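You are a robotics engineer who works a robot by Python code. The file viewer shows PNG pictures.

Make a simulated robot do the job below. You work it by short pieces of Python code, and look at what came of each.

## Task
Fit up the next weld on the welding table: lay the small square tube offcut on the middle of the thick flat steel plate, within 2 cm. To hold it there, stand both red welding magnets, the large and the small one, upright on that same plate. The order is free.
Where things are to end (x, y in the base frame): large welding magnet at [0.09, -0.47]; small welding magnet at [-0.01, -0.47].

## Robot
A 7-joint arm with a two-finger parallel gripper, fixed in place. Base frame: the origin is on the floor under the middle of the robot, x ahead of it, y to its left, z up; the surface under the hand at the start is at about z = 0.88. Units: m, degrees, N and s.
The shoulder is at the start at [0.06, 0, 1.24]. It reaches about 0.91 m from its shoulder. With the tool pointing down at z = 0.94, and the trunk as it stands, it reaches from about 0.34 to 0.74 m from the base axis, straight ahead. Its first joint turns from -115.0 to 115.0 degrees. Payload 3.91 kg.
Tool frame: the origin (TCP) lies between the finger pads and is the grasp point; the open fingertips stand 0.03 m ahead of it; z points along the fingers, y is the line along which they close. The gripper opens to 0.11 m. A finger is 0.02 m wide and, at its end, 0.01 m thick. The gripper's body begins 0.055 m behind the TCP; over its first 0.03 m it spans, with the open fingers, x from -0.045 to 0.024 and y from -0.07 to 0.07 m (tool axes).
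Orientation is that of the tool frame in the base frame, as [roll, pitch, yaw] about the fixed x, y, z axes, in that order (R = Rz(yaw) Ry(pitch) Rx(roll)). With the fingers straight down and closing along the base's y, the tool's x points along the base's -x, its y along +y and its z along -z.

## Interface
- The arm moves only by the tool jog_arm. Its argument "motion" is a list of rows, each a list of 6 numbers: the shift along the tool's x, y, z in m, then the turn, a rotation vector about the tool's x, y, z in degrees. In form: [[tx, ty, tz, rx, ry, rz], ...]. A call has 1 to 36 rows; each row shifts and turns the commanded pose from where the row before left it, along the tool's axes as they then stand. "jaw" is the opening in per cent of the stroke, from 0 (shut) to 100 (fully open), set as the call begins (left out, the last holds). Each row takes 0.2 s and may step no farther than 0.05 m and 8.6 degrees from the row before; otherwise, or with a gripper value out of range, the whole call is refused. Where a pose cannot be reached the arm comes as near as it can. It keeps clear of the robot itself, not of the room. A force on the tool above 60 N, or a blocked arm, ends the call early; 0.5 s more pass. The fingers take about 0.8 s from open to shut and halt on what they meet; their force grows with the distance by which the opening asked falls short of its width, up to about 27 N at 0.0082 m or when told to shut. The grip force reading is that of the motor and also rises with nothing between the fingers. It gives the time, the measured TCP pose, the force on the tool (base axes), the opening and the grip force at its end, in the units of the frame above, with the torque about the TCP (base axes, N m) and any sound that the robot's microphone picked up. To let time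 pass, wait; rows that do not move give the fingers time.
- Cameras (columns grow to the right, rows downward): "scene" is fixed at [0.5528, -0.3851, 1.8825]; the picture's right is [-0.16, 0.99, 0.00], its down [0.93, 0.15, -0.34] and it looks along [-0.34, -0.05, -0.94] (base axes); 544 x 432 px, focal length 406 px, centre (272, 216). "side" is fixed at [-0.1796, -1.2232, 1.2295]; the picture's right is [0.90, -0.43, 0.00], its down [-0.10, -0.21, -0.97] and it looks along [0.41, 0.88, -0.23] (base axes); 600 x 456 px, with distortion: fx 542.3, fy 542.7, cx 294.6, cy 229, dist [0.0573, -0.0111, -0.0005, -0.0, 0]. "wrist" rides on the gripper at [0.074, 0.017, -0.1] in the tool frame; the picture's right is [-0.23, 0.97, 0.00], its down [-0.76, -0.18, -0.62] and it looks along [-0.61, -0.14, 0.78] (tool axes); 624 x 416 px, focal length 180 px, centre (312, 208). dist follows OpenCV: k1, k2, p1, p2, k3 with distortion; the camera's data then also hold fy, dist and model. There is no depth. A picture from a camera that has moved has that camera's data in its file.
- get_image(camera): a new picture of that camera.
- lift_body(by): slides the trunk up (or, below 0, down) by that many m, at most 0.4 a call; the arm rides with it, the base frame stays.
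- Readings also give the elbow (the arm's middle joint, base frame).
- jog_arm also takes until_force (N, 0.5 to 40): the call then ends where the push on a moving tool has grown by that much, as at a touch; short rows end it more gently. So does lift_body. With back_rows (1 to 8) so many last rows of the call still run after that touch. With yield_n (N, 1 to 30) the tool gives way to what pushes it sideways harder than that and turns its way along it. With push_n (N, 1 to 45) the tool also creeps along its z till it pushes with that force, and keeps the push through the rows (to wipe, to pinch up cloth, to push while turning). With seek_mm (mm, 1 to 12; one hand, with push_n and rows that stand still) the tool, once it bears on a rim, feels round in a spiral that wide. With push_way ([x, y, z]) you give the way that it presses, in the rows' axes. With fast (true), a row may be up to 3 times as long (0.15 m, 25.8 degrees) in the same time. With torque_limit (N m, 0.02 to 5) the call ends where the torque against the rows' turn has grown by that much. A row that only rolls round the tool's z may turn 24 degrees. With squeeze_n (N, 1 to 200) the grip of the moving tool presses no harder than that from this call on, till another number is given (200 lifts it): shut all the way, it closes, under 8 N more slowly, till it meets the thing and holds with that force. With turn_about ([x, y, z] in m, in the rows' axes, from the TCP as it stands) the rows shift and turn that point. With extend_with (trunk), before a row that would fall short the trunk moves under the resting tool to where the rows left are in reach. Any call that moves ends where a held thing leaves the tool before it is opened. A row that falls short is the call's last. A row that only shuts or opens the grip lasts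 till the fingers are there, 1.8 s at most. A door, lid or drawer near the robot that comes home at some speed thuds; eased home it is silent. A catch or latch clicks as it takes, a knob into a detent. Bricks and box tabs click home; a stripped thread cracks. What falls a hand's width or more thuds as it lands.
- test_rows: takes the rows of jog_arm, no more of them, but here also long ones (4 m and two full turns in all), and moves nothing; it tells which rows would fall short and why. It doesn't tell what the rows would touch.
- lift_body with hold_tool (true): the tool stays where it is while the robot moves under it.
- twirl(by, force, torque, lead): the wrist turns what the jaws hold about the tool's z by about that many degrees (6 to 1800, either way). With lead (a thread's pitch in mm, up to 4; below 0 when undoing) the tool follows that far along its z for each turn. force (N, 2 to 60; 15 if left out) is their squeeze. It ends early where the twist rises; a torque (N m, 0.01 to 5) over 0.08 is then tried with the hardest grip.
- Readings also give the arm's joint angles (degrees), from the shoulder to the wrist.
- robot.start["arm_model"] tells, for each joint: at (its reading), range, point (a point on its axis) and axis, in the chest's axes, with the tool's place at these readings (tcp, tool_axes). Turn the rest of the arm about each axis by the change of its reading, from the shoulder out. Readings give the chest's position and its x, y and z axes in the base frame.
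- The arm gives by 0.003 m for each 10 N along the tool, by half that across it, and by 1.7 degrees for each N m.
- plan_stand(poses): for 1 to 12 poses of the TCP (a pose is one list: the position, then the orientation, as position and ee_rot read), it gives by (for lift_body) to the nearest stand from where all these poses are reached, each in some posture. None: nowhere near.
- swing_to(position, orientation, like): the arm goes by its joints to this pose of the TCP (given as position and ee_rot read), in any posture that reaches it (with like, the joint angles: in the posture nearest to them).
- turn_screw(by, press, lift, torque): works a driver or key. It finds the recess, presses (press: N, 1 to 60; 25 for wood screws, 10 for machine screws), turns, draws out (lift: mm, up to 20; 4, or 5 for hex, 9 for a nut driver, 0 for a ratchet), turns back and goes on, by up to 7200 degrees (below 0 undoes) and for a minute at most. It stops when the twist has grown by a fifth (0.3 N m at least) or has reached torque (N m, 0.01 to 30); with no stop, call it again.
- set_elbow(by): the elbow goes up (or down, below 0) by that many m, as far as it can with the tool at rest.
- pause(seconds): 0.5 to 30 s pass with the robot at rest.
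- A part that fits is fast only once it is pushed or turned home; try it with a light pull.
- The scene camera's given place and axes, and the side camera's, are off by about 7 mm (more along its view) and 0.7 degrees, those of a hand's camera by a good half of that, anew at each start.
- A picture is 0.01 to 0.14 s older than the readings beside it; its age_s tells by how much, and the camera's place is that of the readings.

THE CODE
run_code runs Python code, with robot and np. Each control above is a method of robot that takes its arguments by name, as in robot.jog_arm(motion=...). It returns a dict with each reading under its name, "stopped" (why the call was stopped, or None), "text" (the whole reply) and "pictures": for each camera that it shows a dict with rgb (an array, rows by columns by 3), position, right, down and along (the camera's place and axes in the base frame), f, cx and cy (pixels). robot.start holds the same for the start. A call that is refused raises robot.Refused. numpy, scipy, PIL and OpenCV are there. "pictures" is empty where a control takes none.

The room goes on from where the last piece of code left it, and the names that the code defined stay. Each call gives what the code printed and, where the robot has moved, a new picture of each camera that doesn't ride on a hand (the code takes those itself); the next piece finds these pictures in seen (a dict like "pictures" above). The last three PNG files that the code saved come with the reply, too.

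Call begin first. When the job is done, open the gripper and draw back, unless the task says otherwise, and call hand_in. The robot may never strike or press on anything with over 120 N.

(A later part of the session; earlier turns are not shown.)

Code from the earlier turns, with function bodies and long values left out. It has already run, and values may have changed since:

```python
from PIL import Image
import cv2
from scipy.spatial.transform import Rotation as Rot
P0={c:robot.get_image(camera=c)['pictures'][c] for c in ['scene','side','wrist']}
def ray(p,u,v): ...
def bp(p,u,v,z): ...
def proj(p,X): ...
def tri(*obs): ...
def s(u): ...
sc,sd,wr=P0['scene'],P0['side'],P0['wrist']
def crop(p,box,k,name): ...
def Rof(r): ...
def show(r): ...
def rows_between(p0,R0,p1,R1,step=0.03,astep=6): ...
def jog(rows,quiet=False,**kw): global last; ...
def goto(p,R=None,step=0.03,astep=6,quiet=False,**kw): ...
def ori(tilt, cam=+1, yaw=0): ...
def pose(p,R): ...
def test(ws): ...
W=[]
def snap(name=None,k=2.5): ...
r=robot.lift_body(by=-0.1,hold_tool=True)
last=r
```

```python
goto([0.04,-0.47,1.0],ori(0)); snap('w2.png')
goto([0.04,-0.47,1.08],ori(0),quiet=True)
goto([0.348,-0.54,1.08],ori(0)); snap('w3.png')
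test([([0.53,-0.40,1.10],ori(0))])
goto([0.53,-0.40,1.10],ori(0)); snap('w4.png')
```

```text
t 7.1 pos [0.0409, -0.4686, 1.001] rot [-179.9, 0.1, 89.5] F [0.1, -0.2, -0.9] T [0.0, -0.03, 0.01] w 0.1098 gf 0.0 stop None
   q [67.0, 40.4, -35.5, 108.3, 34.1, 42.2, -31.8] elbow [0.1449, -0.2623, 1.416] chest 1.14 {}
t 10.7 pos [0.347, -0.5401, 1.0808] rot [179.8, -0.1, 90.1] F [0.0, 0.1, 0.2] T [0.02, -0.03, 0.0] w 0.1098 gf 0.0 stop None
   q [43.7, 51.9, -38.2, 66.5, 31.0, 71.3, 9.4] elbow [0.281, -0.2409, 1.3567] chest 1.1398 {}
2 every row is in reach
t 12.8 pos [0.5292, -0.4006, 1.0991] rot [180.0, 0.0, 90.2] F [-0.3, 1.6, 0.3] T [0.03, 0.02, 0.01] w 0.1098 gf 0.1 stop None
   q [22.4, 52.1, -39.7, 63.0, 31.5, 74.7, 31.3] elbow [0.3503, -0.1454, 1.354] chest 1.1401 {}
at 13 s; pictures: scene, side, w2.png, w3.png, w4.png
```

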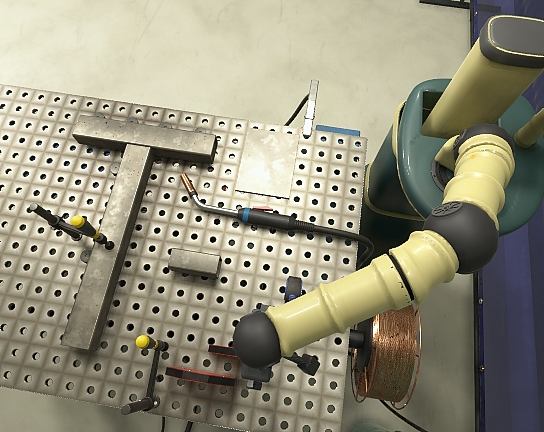

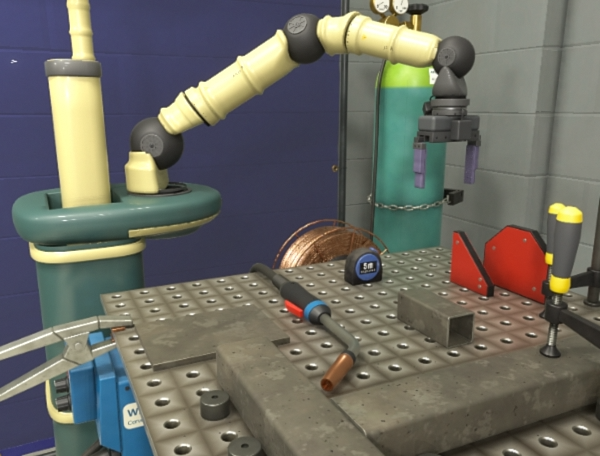

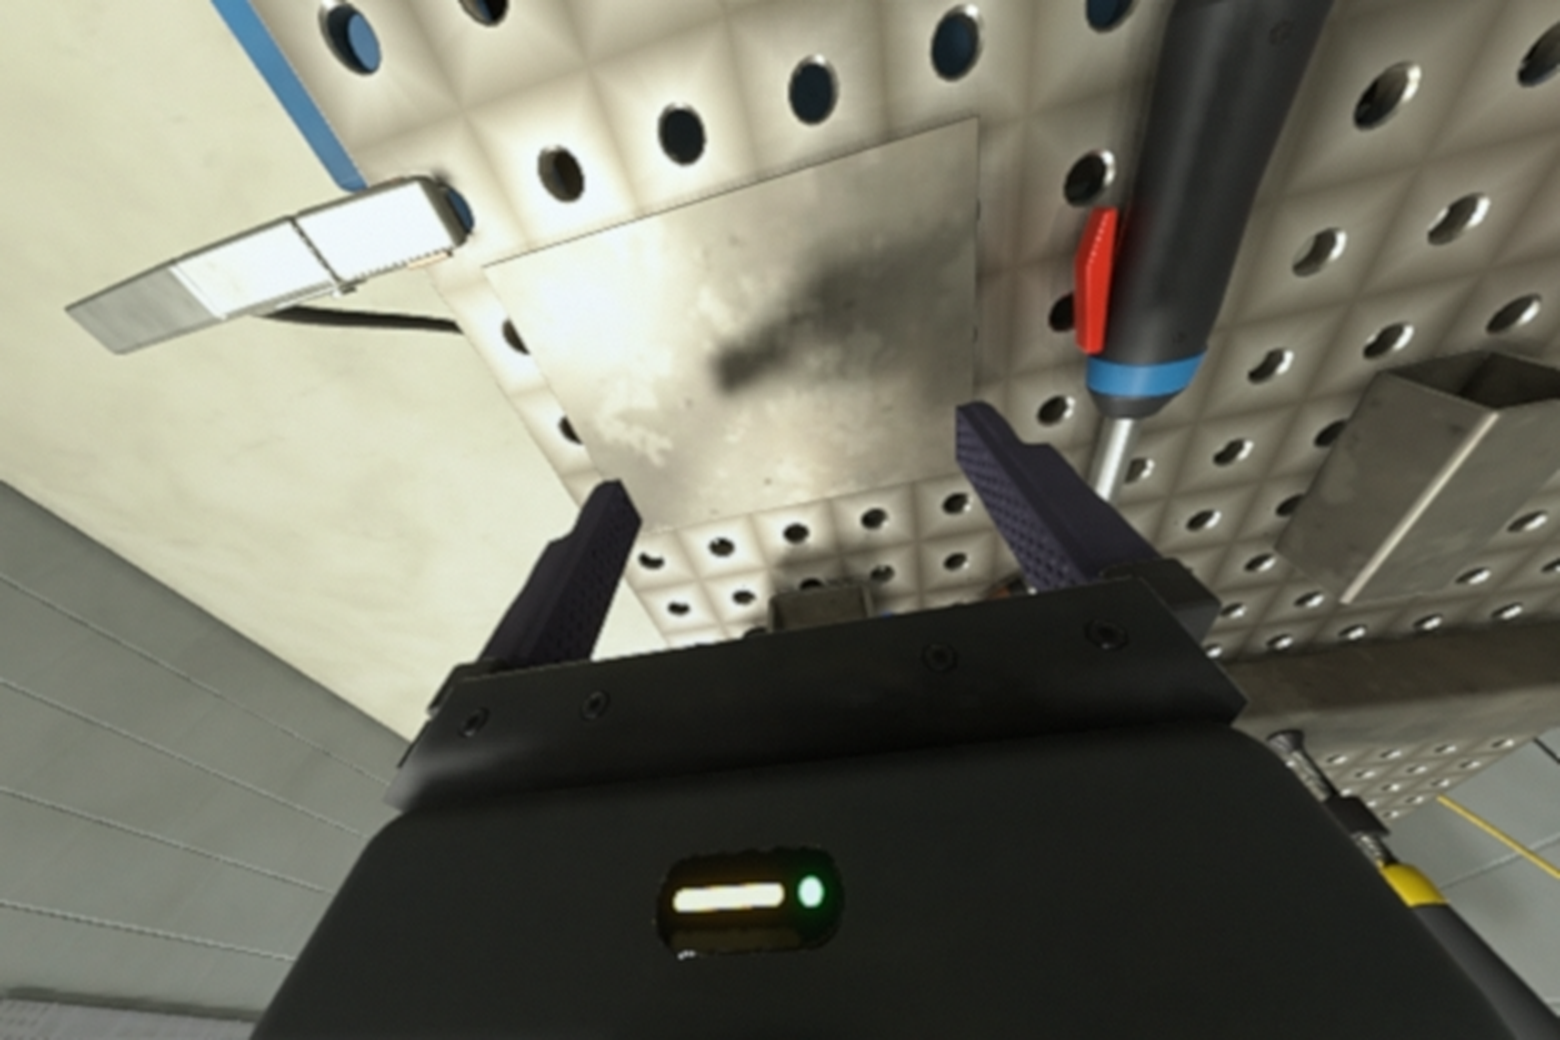

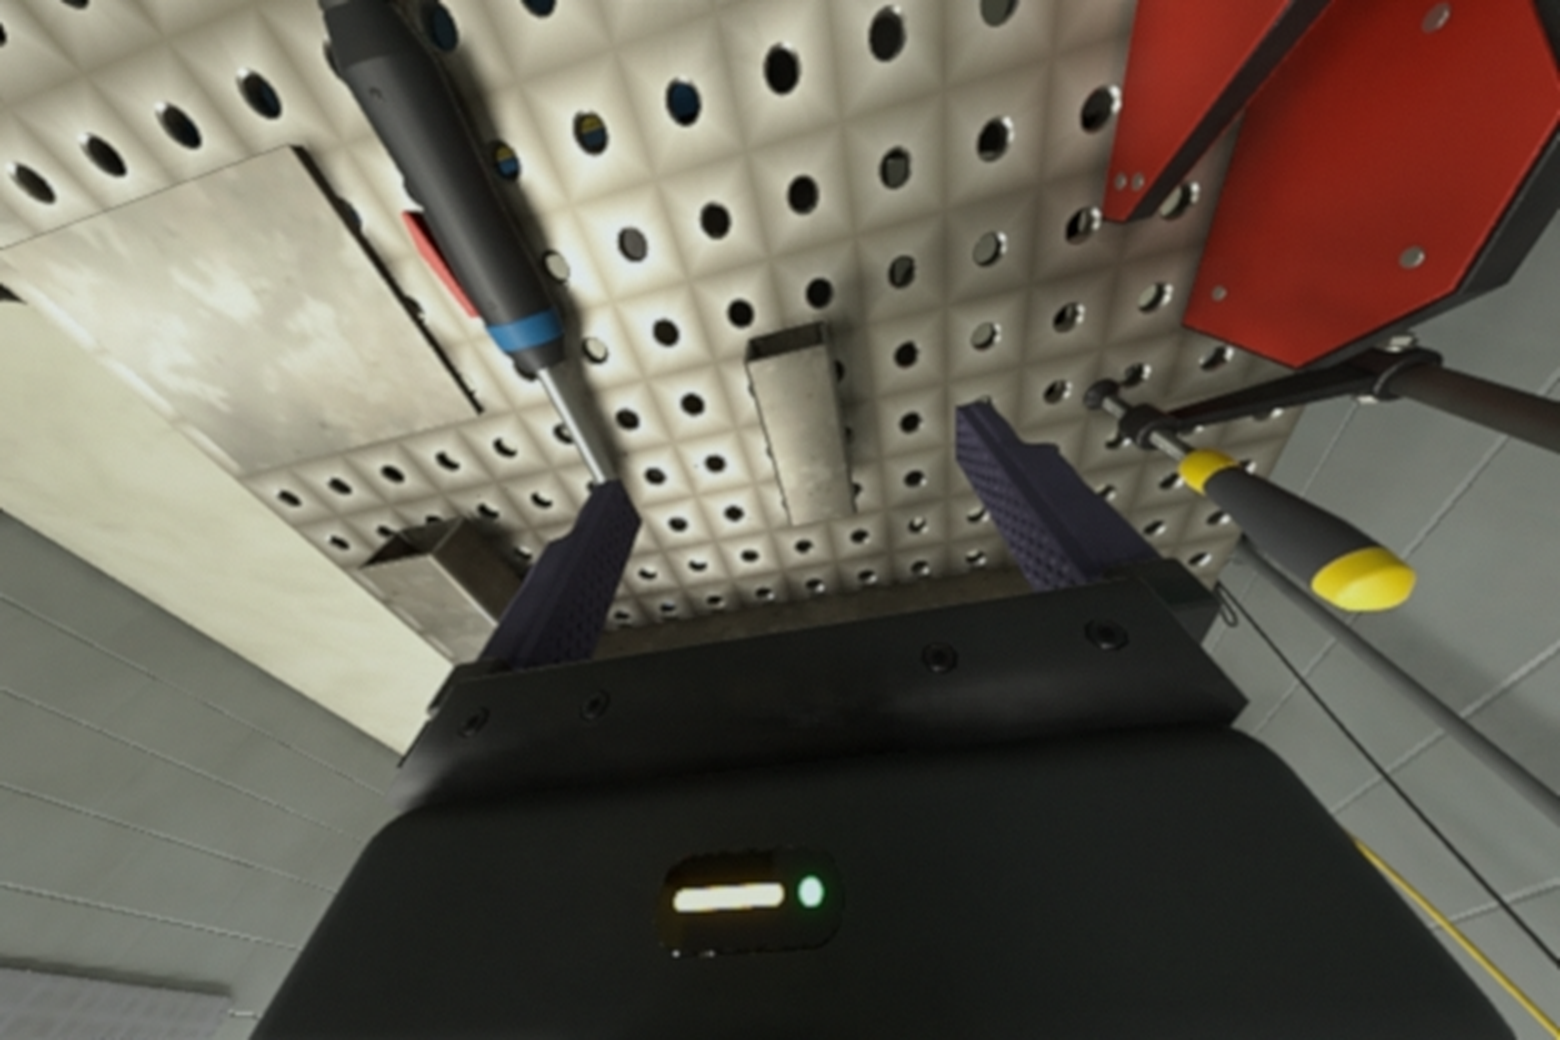

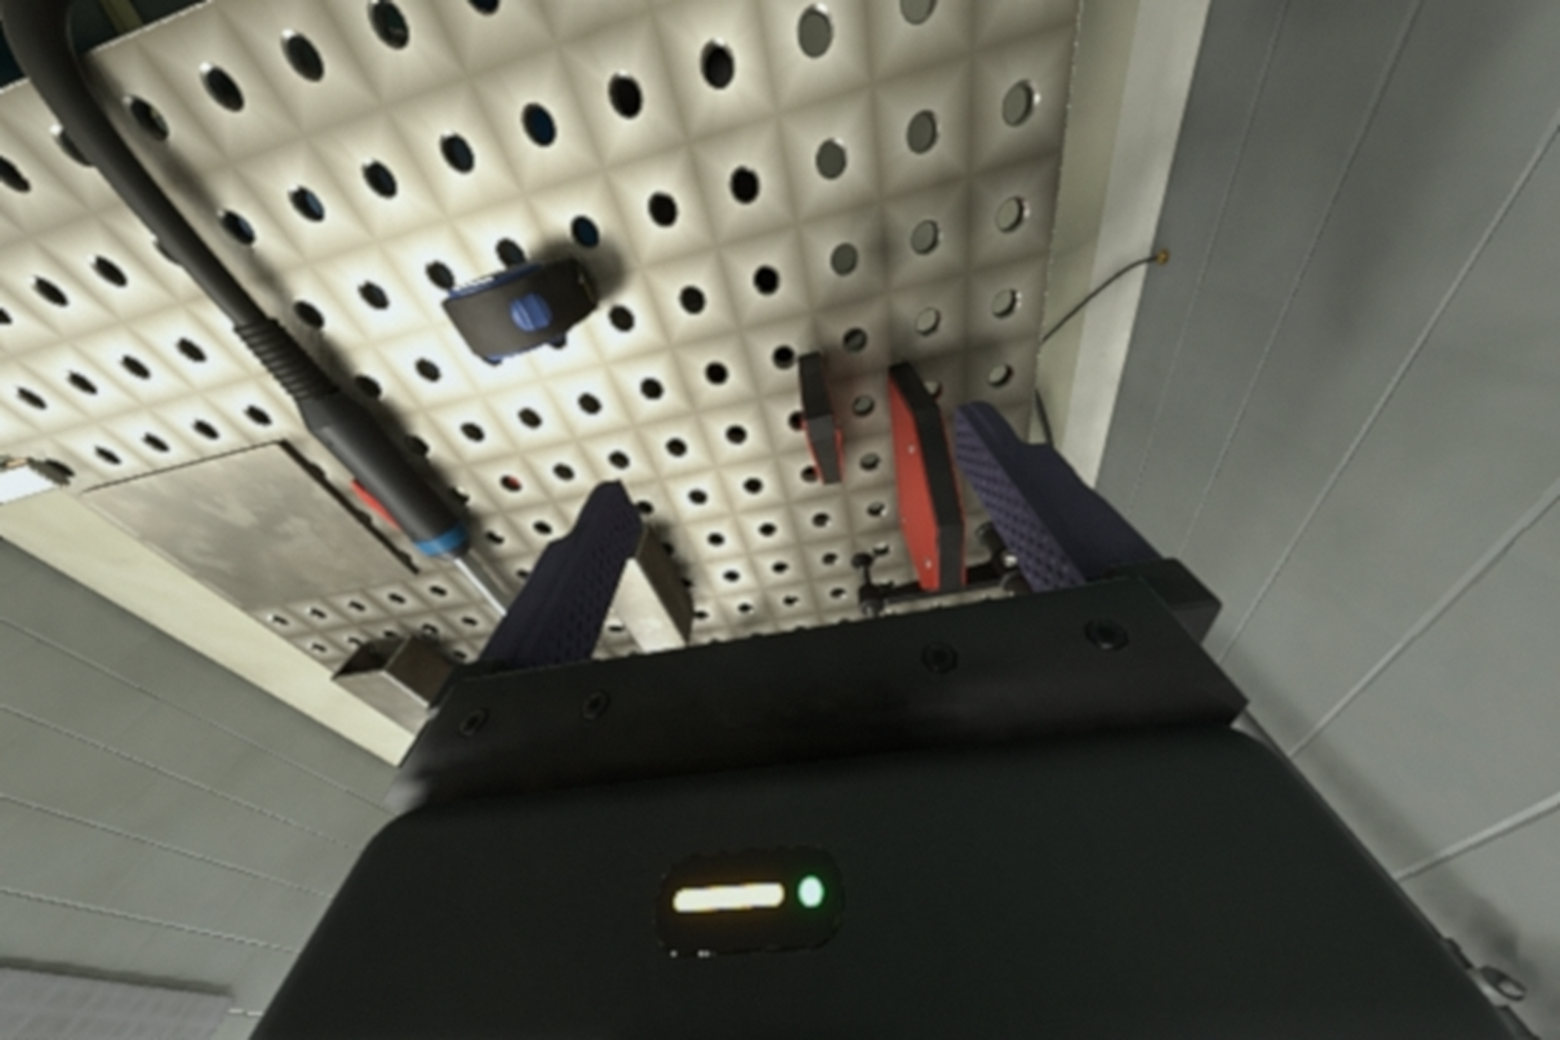

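```python
from scipy.optimize import least_squares
H={0:[(1117,137),(1036,160),(958,182),(1101,227),(1028,245),(958,263),(890,280),(1088,299),(1022,315),(958,331),(895,345),(1078,362),(1018,376),(958,389),(899,401),(619,277),(560,294),(503,310),(448,324),(395,340),(344,354),(646,343),(591,357),(670,399),(689,448),(707,490),(908,492)],
1:[(517,92),(600,63),(689,32),(639,177),(719,152),(802,126),(891,98),(985,69),(1164,130),(1263,102),(1367,73),(1477,42),(1141,231),(1229,208),(1321,185),(1417,160),(1521,134),(1125,312),(1203,293),(976,346),(911,421),(851,434),(793,446),(737,458),(682,470),(1109,380),(1041,394)],
2:[(350,38),(561,174),(682,134),(813,90),(956,43),(1089,177),(1387,95),(1319,251),(1458,219),(1270,365),(1387,341),(1513,314),(1055,410),(957,503),(874,518),(796,532),(721,547),(1232,451)],
3:[(259,93),(179,126),(104,155),(32,183),(591,133),(683,102),(782,69),(887,34),(632,244),(715,220),(803,194),(896,168),(995,138),(1101,108),(665,332),(741,313),(819,292),(902,270),(989,248),(905,354),(986,335),(1068,316),(692,404),(627,419),(910,422),(715,463),(655,476),(734,513),(914,478)],
4:[(223,88),(303,57),(389,24),(717,65),(815,31),(625,96),(539,125),(457,153),(380,179),(307,204),(1019,102),(921,131),(831,159),(744,185),(663,209),(1011,214),(925,237),(844,259),(766,280),(692,300),(622,319),(1005,302),(928,321),(716,373),(651,389),(589,404),(529,418),(472,432),(736,434),(676,447),(753,485),(698,497),(767,529),(716,539)]}
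HS=[(894,359),(851,353),(808,347),(760,379),(754,416),(843,430),(888,436),(884,477),(787,505),(882,520),(580,390),(570,429),(516,463),(554,309),(512,302),(470,296),(346,279),(223,260),(62,237),(22,231),(569,652),(617,660),(666,668),(609,708),(559,700),(599,757),(549,748),(500,740),(451,732),(402,724),(353,716),(340,766),(325,817),(426,834),(477,844),(682,879),(734,888),(850,799),(845,852),(838,906),(827,1021),(719,1002),(601,1042),(29,766),(78,774),(127,782),(227,974),(20,937),(20,660)]
HD=[(482,935),(385,957),(404,1004),(429,1059),(456,1123),(739,879),(779,916),(907,938),(988,918),(1062,900),(1133,883),(1266,851),(1327,836),(816,861),(778,831),(935,881),(291,741),(361,730),(427,720),(491,711),(553,701),(1368,1105),(1451,1075),(873,776),(899,742),(1205,820)]
for k,v in H.items():
    X=np.array([bp(W[k],s(a),s(b),0.88) for a,b in v]); print(k,(X[:,:2]%0.05).mean(0),(X[:,:2]%0.05).std(0),X[0])
for p,v in((sc,HS),(sd,HD)):
    X=np.array([bp(p,s(a),s(b),0.88) for a,b in v]); print((X[:,:2]%0.05).mean(0),(X[:,:2]%0.05).std(0),X[0])
```

```text
0 [0.0298 0.0252] [0.001  0.0007] [-0.0709 -0.2256  0.88  ]
1 [0.0234 0.0204] [0.0008 0.0009] [-0.0762 -0.3308  0.88  ]
2 [0.0253 0.0215] [0.0005 0.0007] [-0.075  -0.3296  0.88  ]
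3 [0.023  0.0201] [0.0009 0.0009] [ 0.122  -0.3803  0.88  ]
4 [0.0233 0.0207] [0.0006 0.0011] [ 0.2729 -0.2305  0.88  ]
[0.0256 0.0151] [0.0052 0.0037] [-0.0641 -0.2392  0.88  ]
[0.0275 0.0253] [0.0007 0.002 ] [-0.0226 -0.5756  0.88  ]
at 13 s; pictures: none, as the robot has not moved
```

```python
def adj(p,d):
    q=dict(p); M=np.c_[p['right'],p['down'],p['along']]
    q['position']=np.array(p['position'])+M@d[:3]
    M2=M@Rot.from_rotvec(d[3:6]).as_matrix(); q['right'],q['down'],q['along']=M2.T
    return q
def idx(p,v,off=(0.025,0.022)):
    X=np.array([bp(p,s(a),s(b),0.88) for a,b in v]); return np.round((X[:,:2]-off)/0.05)
I={k:idx(W[k],v) for k,v in H.items()}; IS=idx(sc,HS,(0.025,0.015)); ID=idx(sd,HD)
def grid(t,ij):
    c,s_=np.cos(t[2]),np.sin(t[2]); xy=(ij*0.05-[0.25,-0.5])@np.array([[c,s_],[-s_,c]])+[0.25,-0.5]+t[:2]
    return np.c_[xy,np.full(len(xy),t[3])]
def res(x):
    out=[]
    for k,v in H.items():
        q=adj(W[k],x[:6]); out+=[proj(q,X)-s(np.array(uv,float)) for X,uv in zip(grid(x[6:10],I[k]),v)]
    for p,v,ij,d in((sc,HS,IS,x[10:16]),(sd,HD,ID,x[16:22])):
        q=adj(p,d); out+=[proj(q,X)-s(np.array(uv,float)) for X,uv in zip(grid(x[6:10],ij),v)]
    pr=np.r_[x[:3]/0.003,x[3:6]/0.006,x[10:13]/0.007,x[13:16]/0.012,x[16:19]/0.007,x[19:22]/0.012]*0.5
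    return np.r_[np.ravel(out),pr]
x0=np.zeros(22); x0[6:10]=[0.025,0.022,0,0.88]
f=least_squares(res,x0,loss='soft_l1',x_scale=0.01); cal=f.x; print(cal, np.std(f.fun))
cw=lambda p:adj(p,cal[:6]); cs=lambda p:adj(p,cal[10:16]); cd=lambda p:adj(p,cal[16:22])
ZT=cal[9]
w=[cw(p) for p in W]; SC=cs(sc); SD=cd(sd)
def T(*o):
    X,e=tri(*[(p,s(u),s(v)) for p,u,v in o]); return X,np.round(np.array(e)*1000,1)
print('plate')
print(T((w[0],857,223),(w[1],584,238),(w[2],484,266),(SC,747,336)))
print(T((w[0],885,466),(w[1],905,144),(w[2],977,116),(w[3],291,146),(SC,724,492)))
print(T((w[0],737,497),(w[1],918,391),(SC,588,476),(SD,724,845)))
print(T((w[0],658,276),(w[1],673,443),(SD,385,913)))
print('tube')
print(T((w[1],1256,335),(w[2],1495,411),(w[3],747,362),(SC,552,637),(SD,995,728)))
print(T((w[1],1340,319),(w[3],826,343),(SC,544,682)))
print(T((w[1],1195,489),(w[2],1345,602),(w[3],791,525),(SC,429,621),(SD,1119,793)))
print(T((w[3],853,515),(SC,421,667),(SD,1185,783)))
```

```text
[-0.0025 -0.0025  0.0012  0.0124  0.0008  0.0048  0.0237  0.0258  0.0015
  0.877   0.0041  0.0034 -0.0146  0.0044  0.0071 -0.0106  0.0001  0.0019
 -0.0024 -0.0011 -0.003   0.0035] 0.4075180800874533
plate
(array([-0.0698, -0.3959,  0.8878]), array([0.4, 0.6, 1.6, 1.7]))
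(array([ 0.1277, -0.3956,  0.8893]), array([1.1, 0.9, 0.2, 2. , 2.4]))
(array([ 0.1297, -0.5437,  0.8854]), array([2.9, 2.1, 1.2, 1.7]))
(array([-0.0704, -0.5433,  0.885 ]), array([0.5, 0.4, 0.7]))
tube
(array([ 0.3246, -0.5387,  0.9259]), array([0.3, 0.3, 1.6, 2. , 0.7]))
(array([ 0.3693, -0.5378,  0.9281]), array([1.3, 1.8, 2.6]))
(array([ 0.3256, -0.659 ,  0.9252]), array([1.5, 0.3, 1.3, 2.3, 1.4]))
(array([ 0.3714, -0.6594,  0.9241]), array([3.1, 3.1, 0.6]))
at 13 s; pictures: none, as the robot has not moved
```

```python
goto([0.592,-0.36,1.08],ori(0)); snap('w5.png')
goto([0.40,-0.45,1.08],ori(0)); snap('w6.png')
```

```text
t 13.9 pos [0.5914, -0.3555, 1.083] rot [-180.0, 0.2, 90.1] F [0.2, 0.2, 0.2] T [0.0, 0.01, -0.03] w 0.1098 gf 0.2 stop None
   q [18.5, 57.0, -38.3, 54.9, 32.2, 76.9, 40.1] elbow [0.378, -0.1334, 1.3273] chest 1.1401 {}
t 15.9 pos [0.4017, -0.4519, 1.0752] rot [179.9, 0.1, 90.1] F [-0.2, -0.2, 0.5] T [-0.03, 0.03, 0.03] w 0.1098 gf 0.0 stop None
   q [30.5, 46.1, -39.6, 81.0, 30.9, 63.9, 14.7] elbow [0.307, -0.172, 1.3905] chest 1.1403 {}
at 16 s; pictures: scene, side, w5.png, w6.png
```

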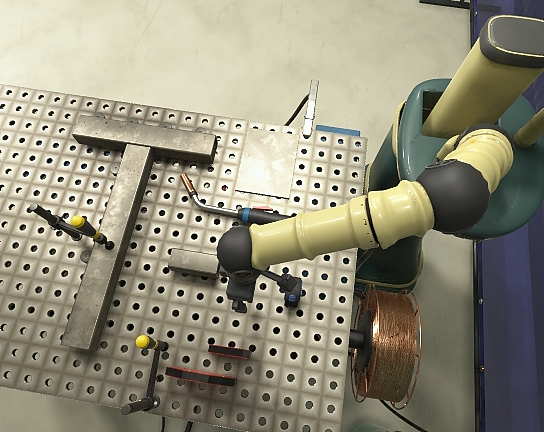

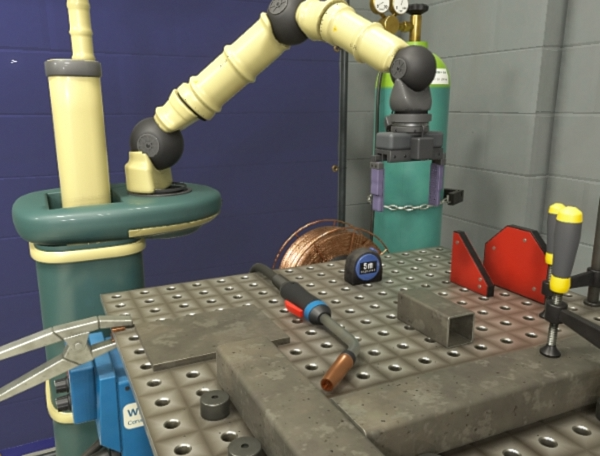

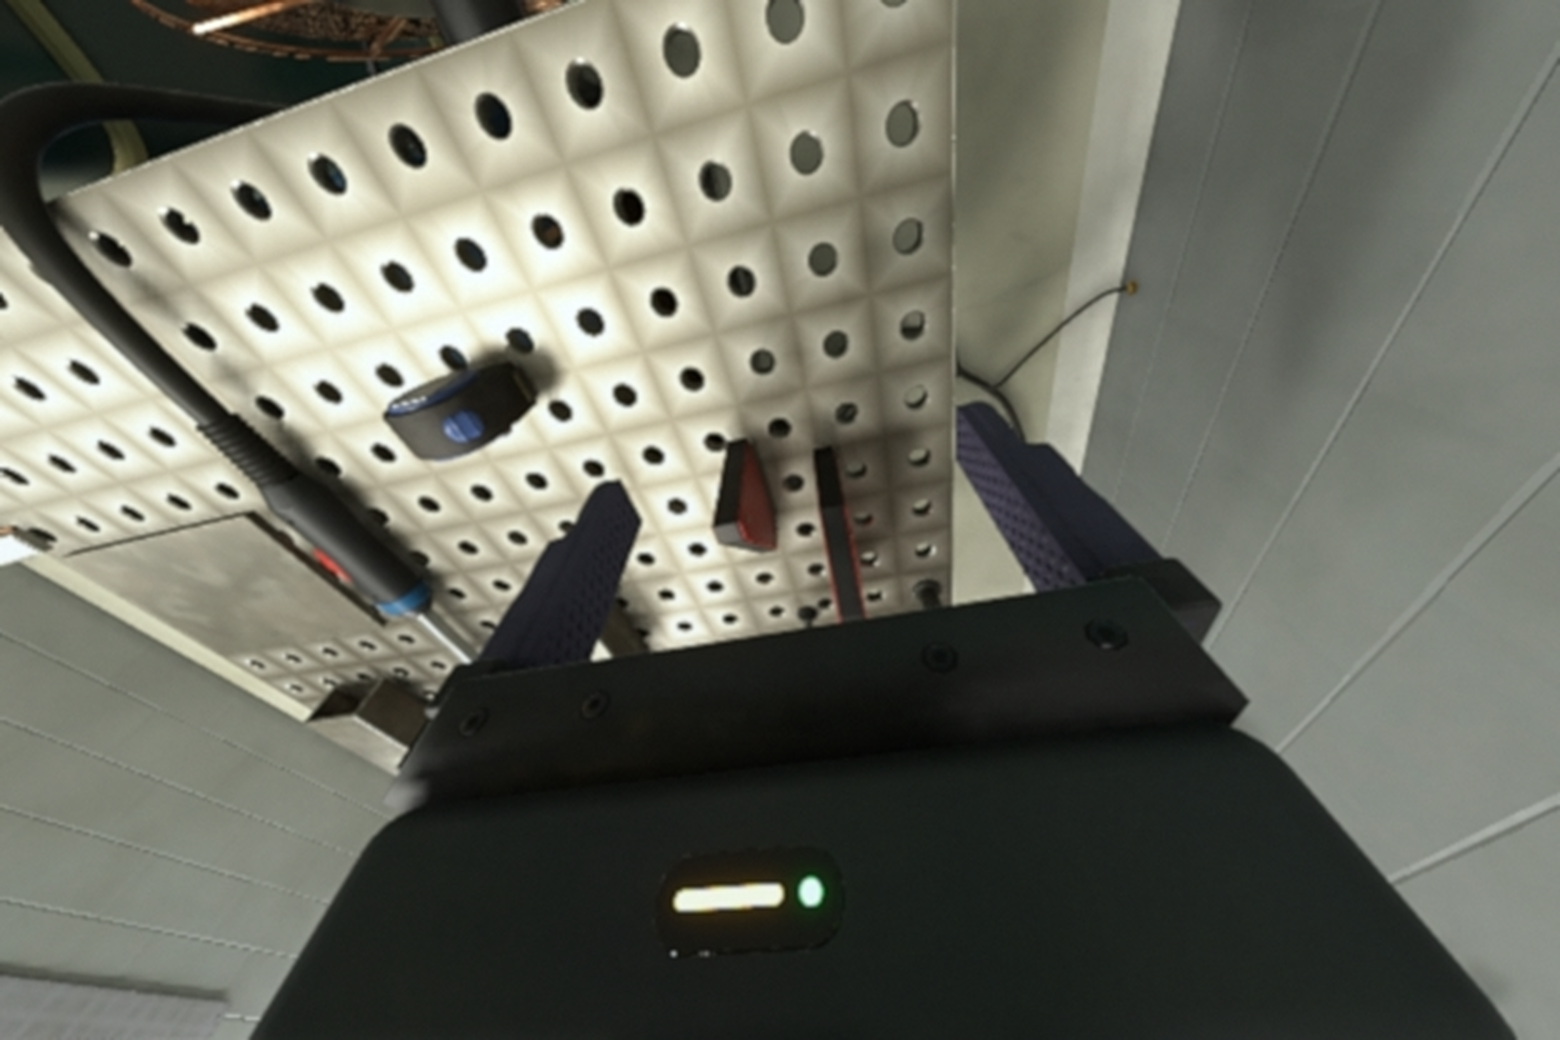

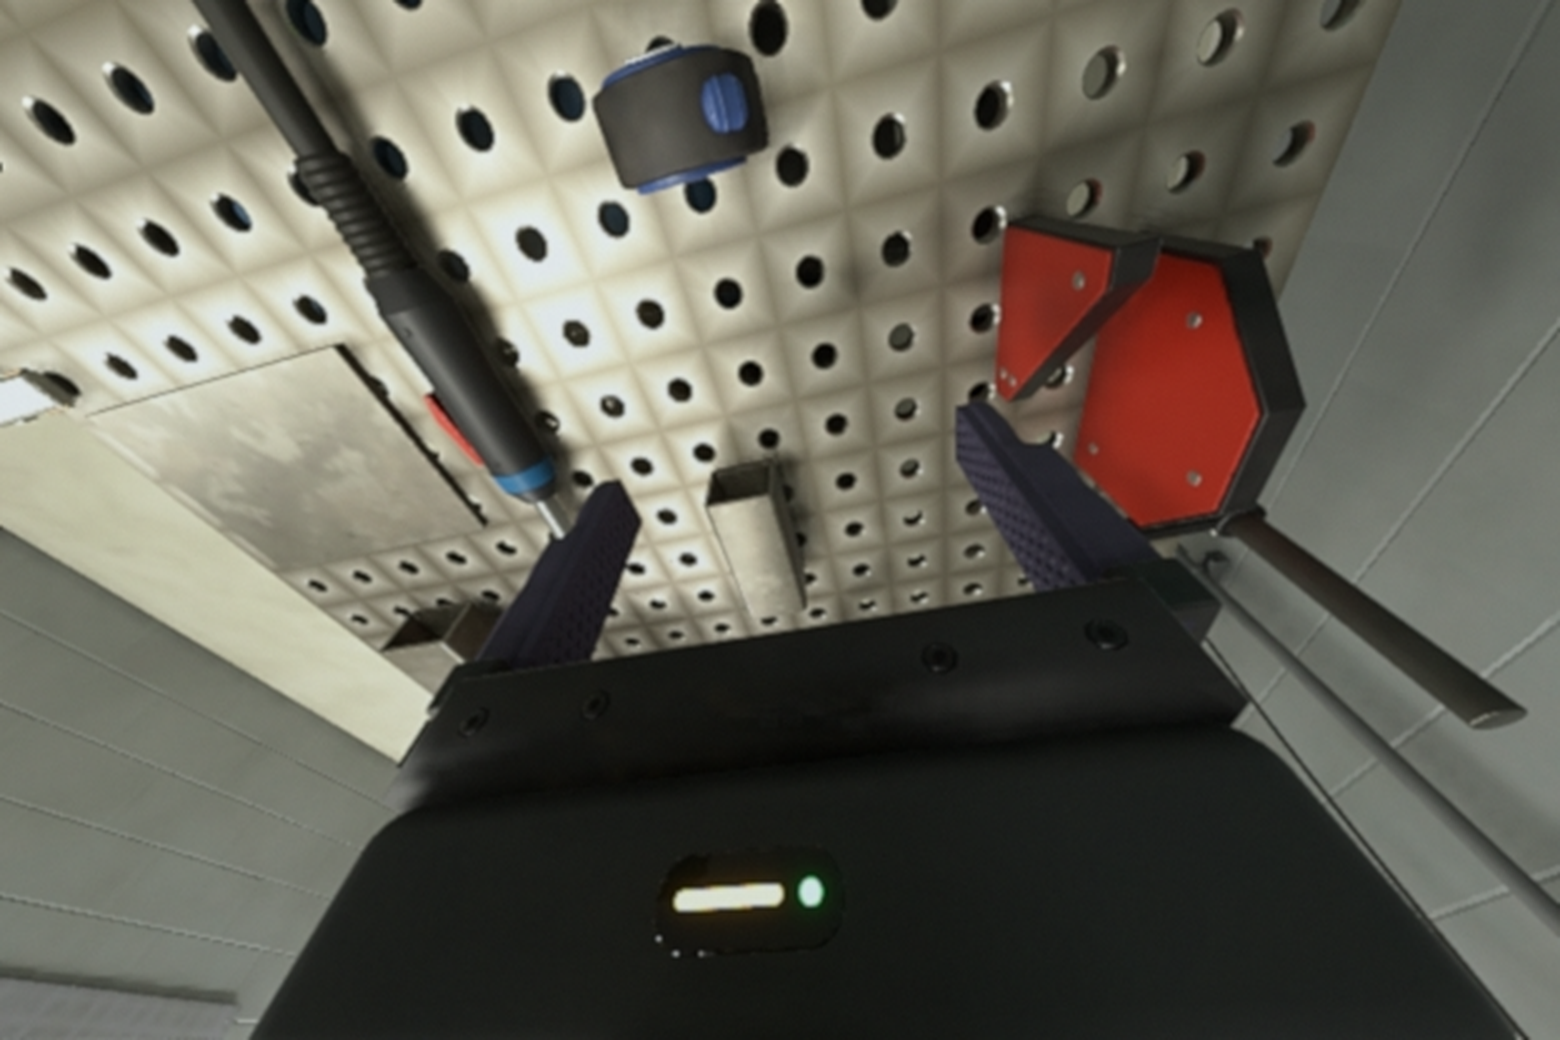

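```python
r=robot.pause(seconds=0.5); last=r; show(r)
w=[cw(p) for p in W]
def a7(u,v): return (430+(u+.5)/7)*2.5-.5,(190+(v+.5)/7)*2.5-.5
def a8(u,v): return (120+(u+.5)/8)*2.5-.5,(320+(v+.5)/8)*2.5-.5
print('small -x face')
print(T((w[6],1006,225),(SD,*a7(143,640)),(w[4],799,356),(w[5],729,441)))
print(T((w[6],1112,250),(SD,*a7(165,290)),(w[5],714,524),(SC,*a8(1050,248))))
print(T((w[6],996,392),(SD,*a7(397,745)),(w[3],1103,217)))
print(T((w[6],1010,399),(SD,*a7(403,672)),(w[3],1125,221),(SC,*a8(714,198))))
print('large -x face')
print(T((w[6],1221,265),(SD,*a7(388,378)),(SC,*a8(921,468))))
print(T((w[6],1261,414),(SD,*a7(537,251)),(SC,*a8(716,446))))
print(T((w[6],1219,512),(SD,*a7(705,294)),(w[3],1455,290),(SC,*a8(507,410))))
print(T((w[6],1142,527),(w[3],1295,367),(SC,*a8(378,380))))
print(T((w[6],1074,461),(w[3],1184,325)))
def bpx(p,u,v,x):
    o,d=ray(p,s(u),s(v)); return o+d*(x-o[0])/d[0]
print('large bottom near', bp(w[4],s(890),s(368),ZT),bp(w[4],s(909),s(364),ZT),bp(w[5],s(815),s(449),ZT),bp(w[5],s(831),s(447),ZT))
print('small bottom near', bp(w[4],s(799),s(356),ZT),bp(w[4],s(818),s(353),ZT),bp(w[5],s(729),s(441),ZT),bp(w[5],s(747),s(439),ZT))
print('scene small',[bp(SC,*s(np.array(a8(u,v))),z) for u,v,z in[(714,198,.897),(706,254,.897),(1050,248,.98),(1038,314,.98),(985,240,.98)]])
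print('scene large',[bp(SC,*s(np.array(a8(u,v))),z) for u,v,z in[(378,380,.95),(362,436,.95),(921,468,.955),(914,530,.955),(716,446,1.0),(703,505,1.0)]])
print('clamp',T((SC,355,853),(SD,1393,515),(w[3],1365,585)),T((SC,316,1022),(w[6],1497,717)))
```

```text
t 16.4 pos [0.402, -0.4516, 1.0752] rot [179.9, 0.1, 90.1] F [0.1, -0.6, 0.6] T [-0.01, -0.01, 0.01] w 0.1098 gf 0.0 stop None
   q [30.4, 46.1, -39.7, 81.0, 30.9, 63.9, 14.8] elbow [0.3088, -0.1732, 1.388] chest 1.1403 {}
small -x face
(array([ 0.5335, -0.4258,  0.8769]), array([1.2, 0.7, 0.9, 0.5]))
(array([ 0.5333, -0.424 ,  0.9786]), array([2.4, 0.6, 0.7, 3.3]))
(array([ 0.5332, -0.523 ,  0.8788]), array([1. , 1.1, 0.6]))
(array([ 0.534 , -0.5226,  0.898 ]), array([1.8, 1.1, 0.8, 1.4]))
large -x face
(array([ 0.594 , -0.4478,  0.9526]), array([2.1, 0.9, 1.9]))
(array([ 0.5943, -0.4968,  0.9984]), array([1.7, 0.6, 1.6]))
(array([ 0.5951, -0.5509,  0.9986]), array([0.1, 1. , 1.1, 0.8]))
(array([ 0.5956, -0.5952,  0.9567]), array([0.2, 0.6, 0.5]))
(array([ 0.5972, -0.5967,  0.8753]), array([0.8, 0.8]))
large bottom near [ 0.5957 -0.4481  0.877 ] [ 0.6091 -0.4483  0.877 ] [ 0.5944 -0.4473  0.877 ] [ 0.6065 -0.4484  0.877 ]
small bottom near [ 0.5341 -0.425   0.877 ] [ 0.5475 -0.426   0.877 ] [ 0.533  -0.4258  0.877 ] [ 0.5466 -0.4273  0.877 ]
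scene small [array([ 0.5333, -0.524 ,  0.897 ]), array([ 0.5489, -0.5229,  0.897 ]), array([ 0.5333, -0.4207,  0.98  ]), array([ 0.5502, -0.4208,  0.98  ]), array([ 0.5342, -0.4382,  0.98  ])]
scene large [array([ 0.596 , -0.5961,  0.95  ]), array([ 0.6105, -0.5968,  0.95  ]), array([ 0.5935, -0.4458,  0.955 ]), array([ 0.6089, -0.4446,  0.955 ]), array([ 0.5953, -0.4954,  1.    ]), array([ 0.6096, -0.4957,  1.    ])]
clamp (array([ 0.5517, -0.6324,  1.0613]), array([1.7, 1. , 2. ])) (array([ 0.6723, -0.6231,  1.0742]), array([0.1, 0.1]))
at 16 s; pictures: scene, side
```

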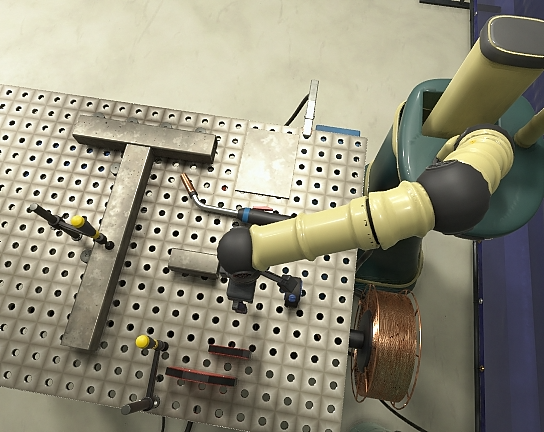

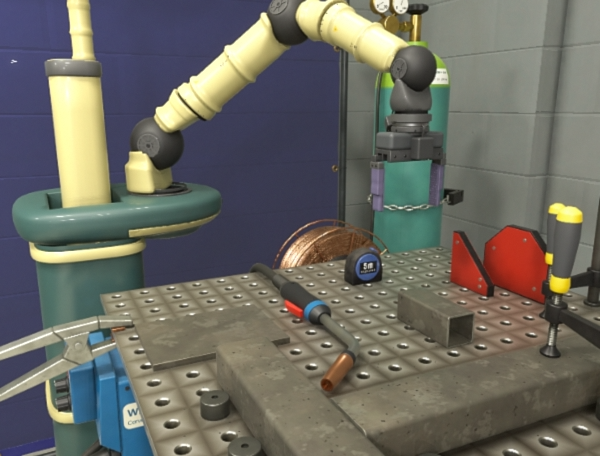

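```python
Z=[0.0]*6
def go(p,R=None,step=0.025,astep=5,settle=2,quiet=False,**kw):
    R0=Rof(last); R=R0 if R is None else R
    rows=rows_between(last['position'],R0,p,R,step,astep)+[Z]*settle
    for i in range(0,len(rows),36):
        r=jog(rows[i:i+36],quiet=quiet,**kw)
        if r['stopped']: break
    return r
Rt=ori(15,yaw=0.5); zt=Rt.apply([0,0,1])
pg=np.array([0.348,-0.596,0.919])
go(pg-0.09*zt,Rt,jaw=75)
go(pg-0.05*zt,Rt)
p=snap('w.png'); q=cw(p)
for u in [(0.3246,-0.5387,0.923),(0.3696,-0.538,0.923),(0.3256,-0.659,0.923),(0.3710,-0.659,0.923)]: print((proj(q,u)+.5)*2.5)
```

```text
t 18.1 pos [0.3459, -0.572, 1.006] rot [-179.7, 14.6, 90.3] F [0.8, 1.2, 0.3] T [-0.01, 0.02, 0.05] w 0.0831 gf 0.0 stop None
   q [41.1, 55.6, -37.7, 76.7, 33.6, 45.1, 6.4] elbow [0.296, -0.2391, 1.3364] chest 1.1403 {}
t 19.0 pos [0.349, -0.5823, 0.9678] rot [179.7, 15.0, 90.2] F [0.2, 0.9, 0.8] T [0.02, -0.01, -0.01] w 0.0831 gf 0.2 stop None
   q [43.1, 59.6, -35.5, 74.9, 35.2, 42.0, 5.8] elbow [0.3011, -0.2548, 1.3091] chest 1.1403 {}
[660.7655 322.5416]
[824.7284 277.1321]
[770.0473 555.3087]
[864.5757 538.3666]
at 19 s; pictures: scene, side, w.png
```

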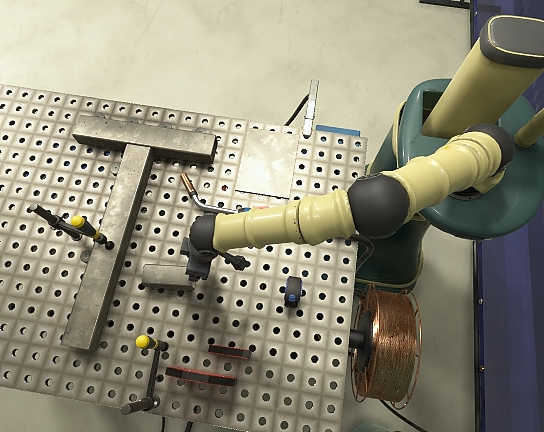

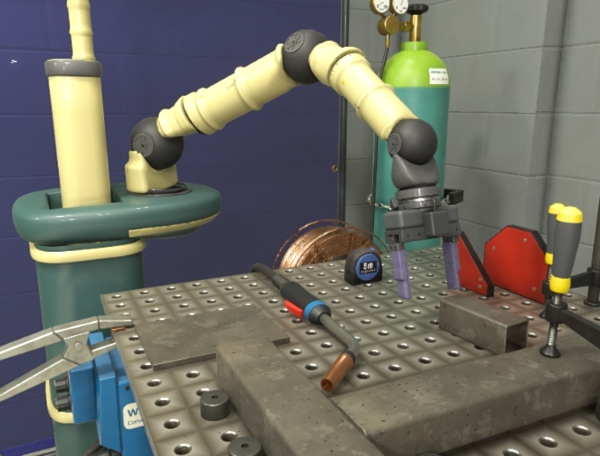

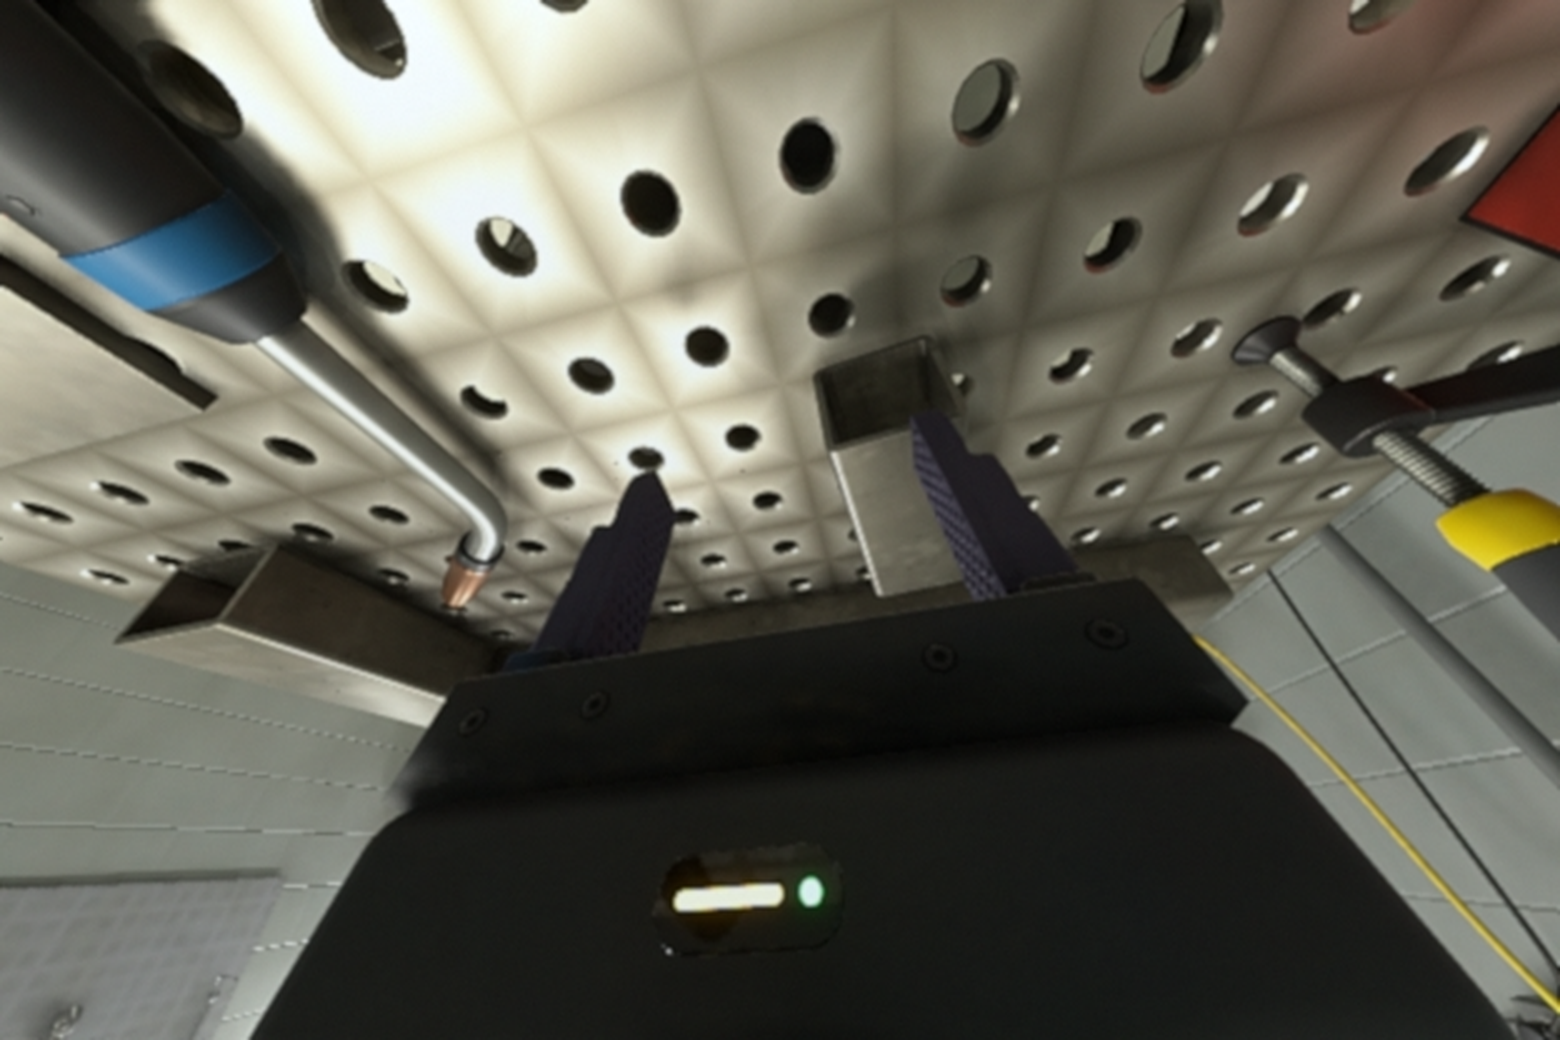

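```python
print(last['text'])
r=robot.pause(seconds=1.0); last=r; show(r)
p=snap(); q=cw(p)
s2=robot.get_image(camera='scene')['pictures']['scene']; d2=robot.get_image(camera='side')['pictures']['side']
print([bp(q,s(u),s(v),z) for u,v,z in [(831,451,.923),(879,596,.923),(814,374,.877),(928,335,.877)]])
crop(s2,(120,220,240,320),10,'a.png'); crop(d2,(420,270,560,370),9,'b.png')
D=np.abs(s2['rgb'].astype(int)-sc['rgb'].astype(int)).max(2); D2=np.abs(d2['rgb'].astype(int)-sd['rgb'].astype(int)).max(2)
im=np.zeros((456,1144),np.uint8); im[:432,:544]=np.clip(D*3,0,255); im[:,544:]=np.clip(D2*3,0,255); Image.fromarray(im).save('c.png')
```

```text
t: 19.0
position: [0.349, -0.5823, 0.9678]
ee_rot: [179.7, 15.0, 90.2]
ft_force: [0.2, 0.9, 0.8]
mean force: [-0.28, 0.06, -0.25]
ft_torque: [0.02, -0.01, -0.01]
width: 0.0831
finger_force: 0.2
joint angles: [43.1, 59.6, -35.5, 74.9, 35.2, 42.0, 5.8]
elbow: [0.3011, -0.2548, 1.3091]
joints allow a turn about the tool's z of: [180.0, -240.0]
trunk travel left (down, up): [-0.725, 0.265]
chest position: [0.0014, 0.0013, 1.1403]
chest axes: [[1.0, 0.0001, -0.0001], [-0.0001, 1.0, -0.0001], [0.0001, 0.0001, 1.0]]
t 20.1 pos [0.3492, -0.5823, 0.9674] rot [179.7, 15.0, 90.2] F [0.0, -0.7, -0.6] T [0.0, 0.03, 0.03] w 0.0831 gf 0.2 stop None
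   q [43.1, 59.6, -35.4, 74.9, 35.2, 41.9, 5.7] elbow [0.3016, -0.2541, 1.3107] chest 1.1403 {}
[array([ 0.3634, -0.599 ,  0.923 ]), array([ 0.3752, -0.7198,  0.923 ]), array([ 0.3625, -0.5979,  0.877 ]), array([ 0.4098, -0.5921,  0.877 ])]
at 20 s; pictures: scene, side, a.png, b.png, c.png
```

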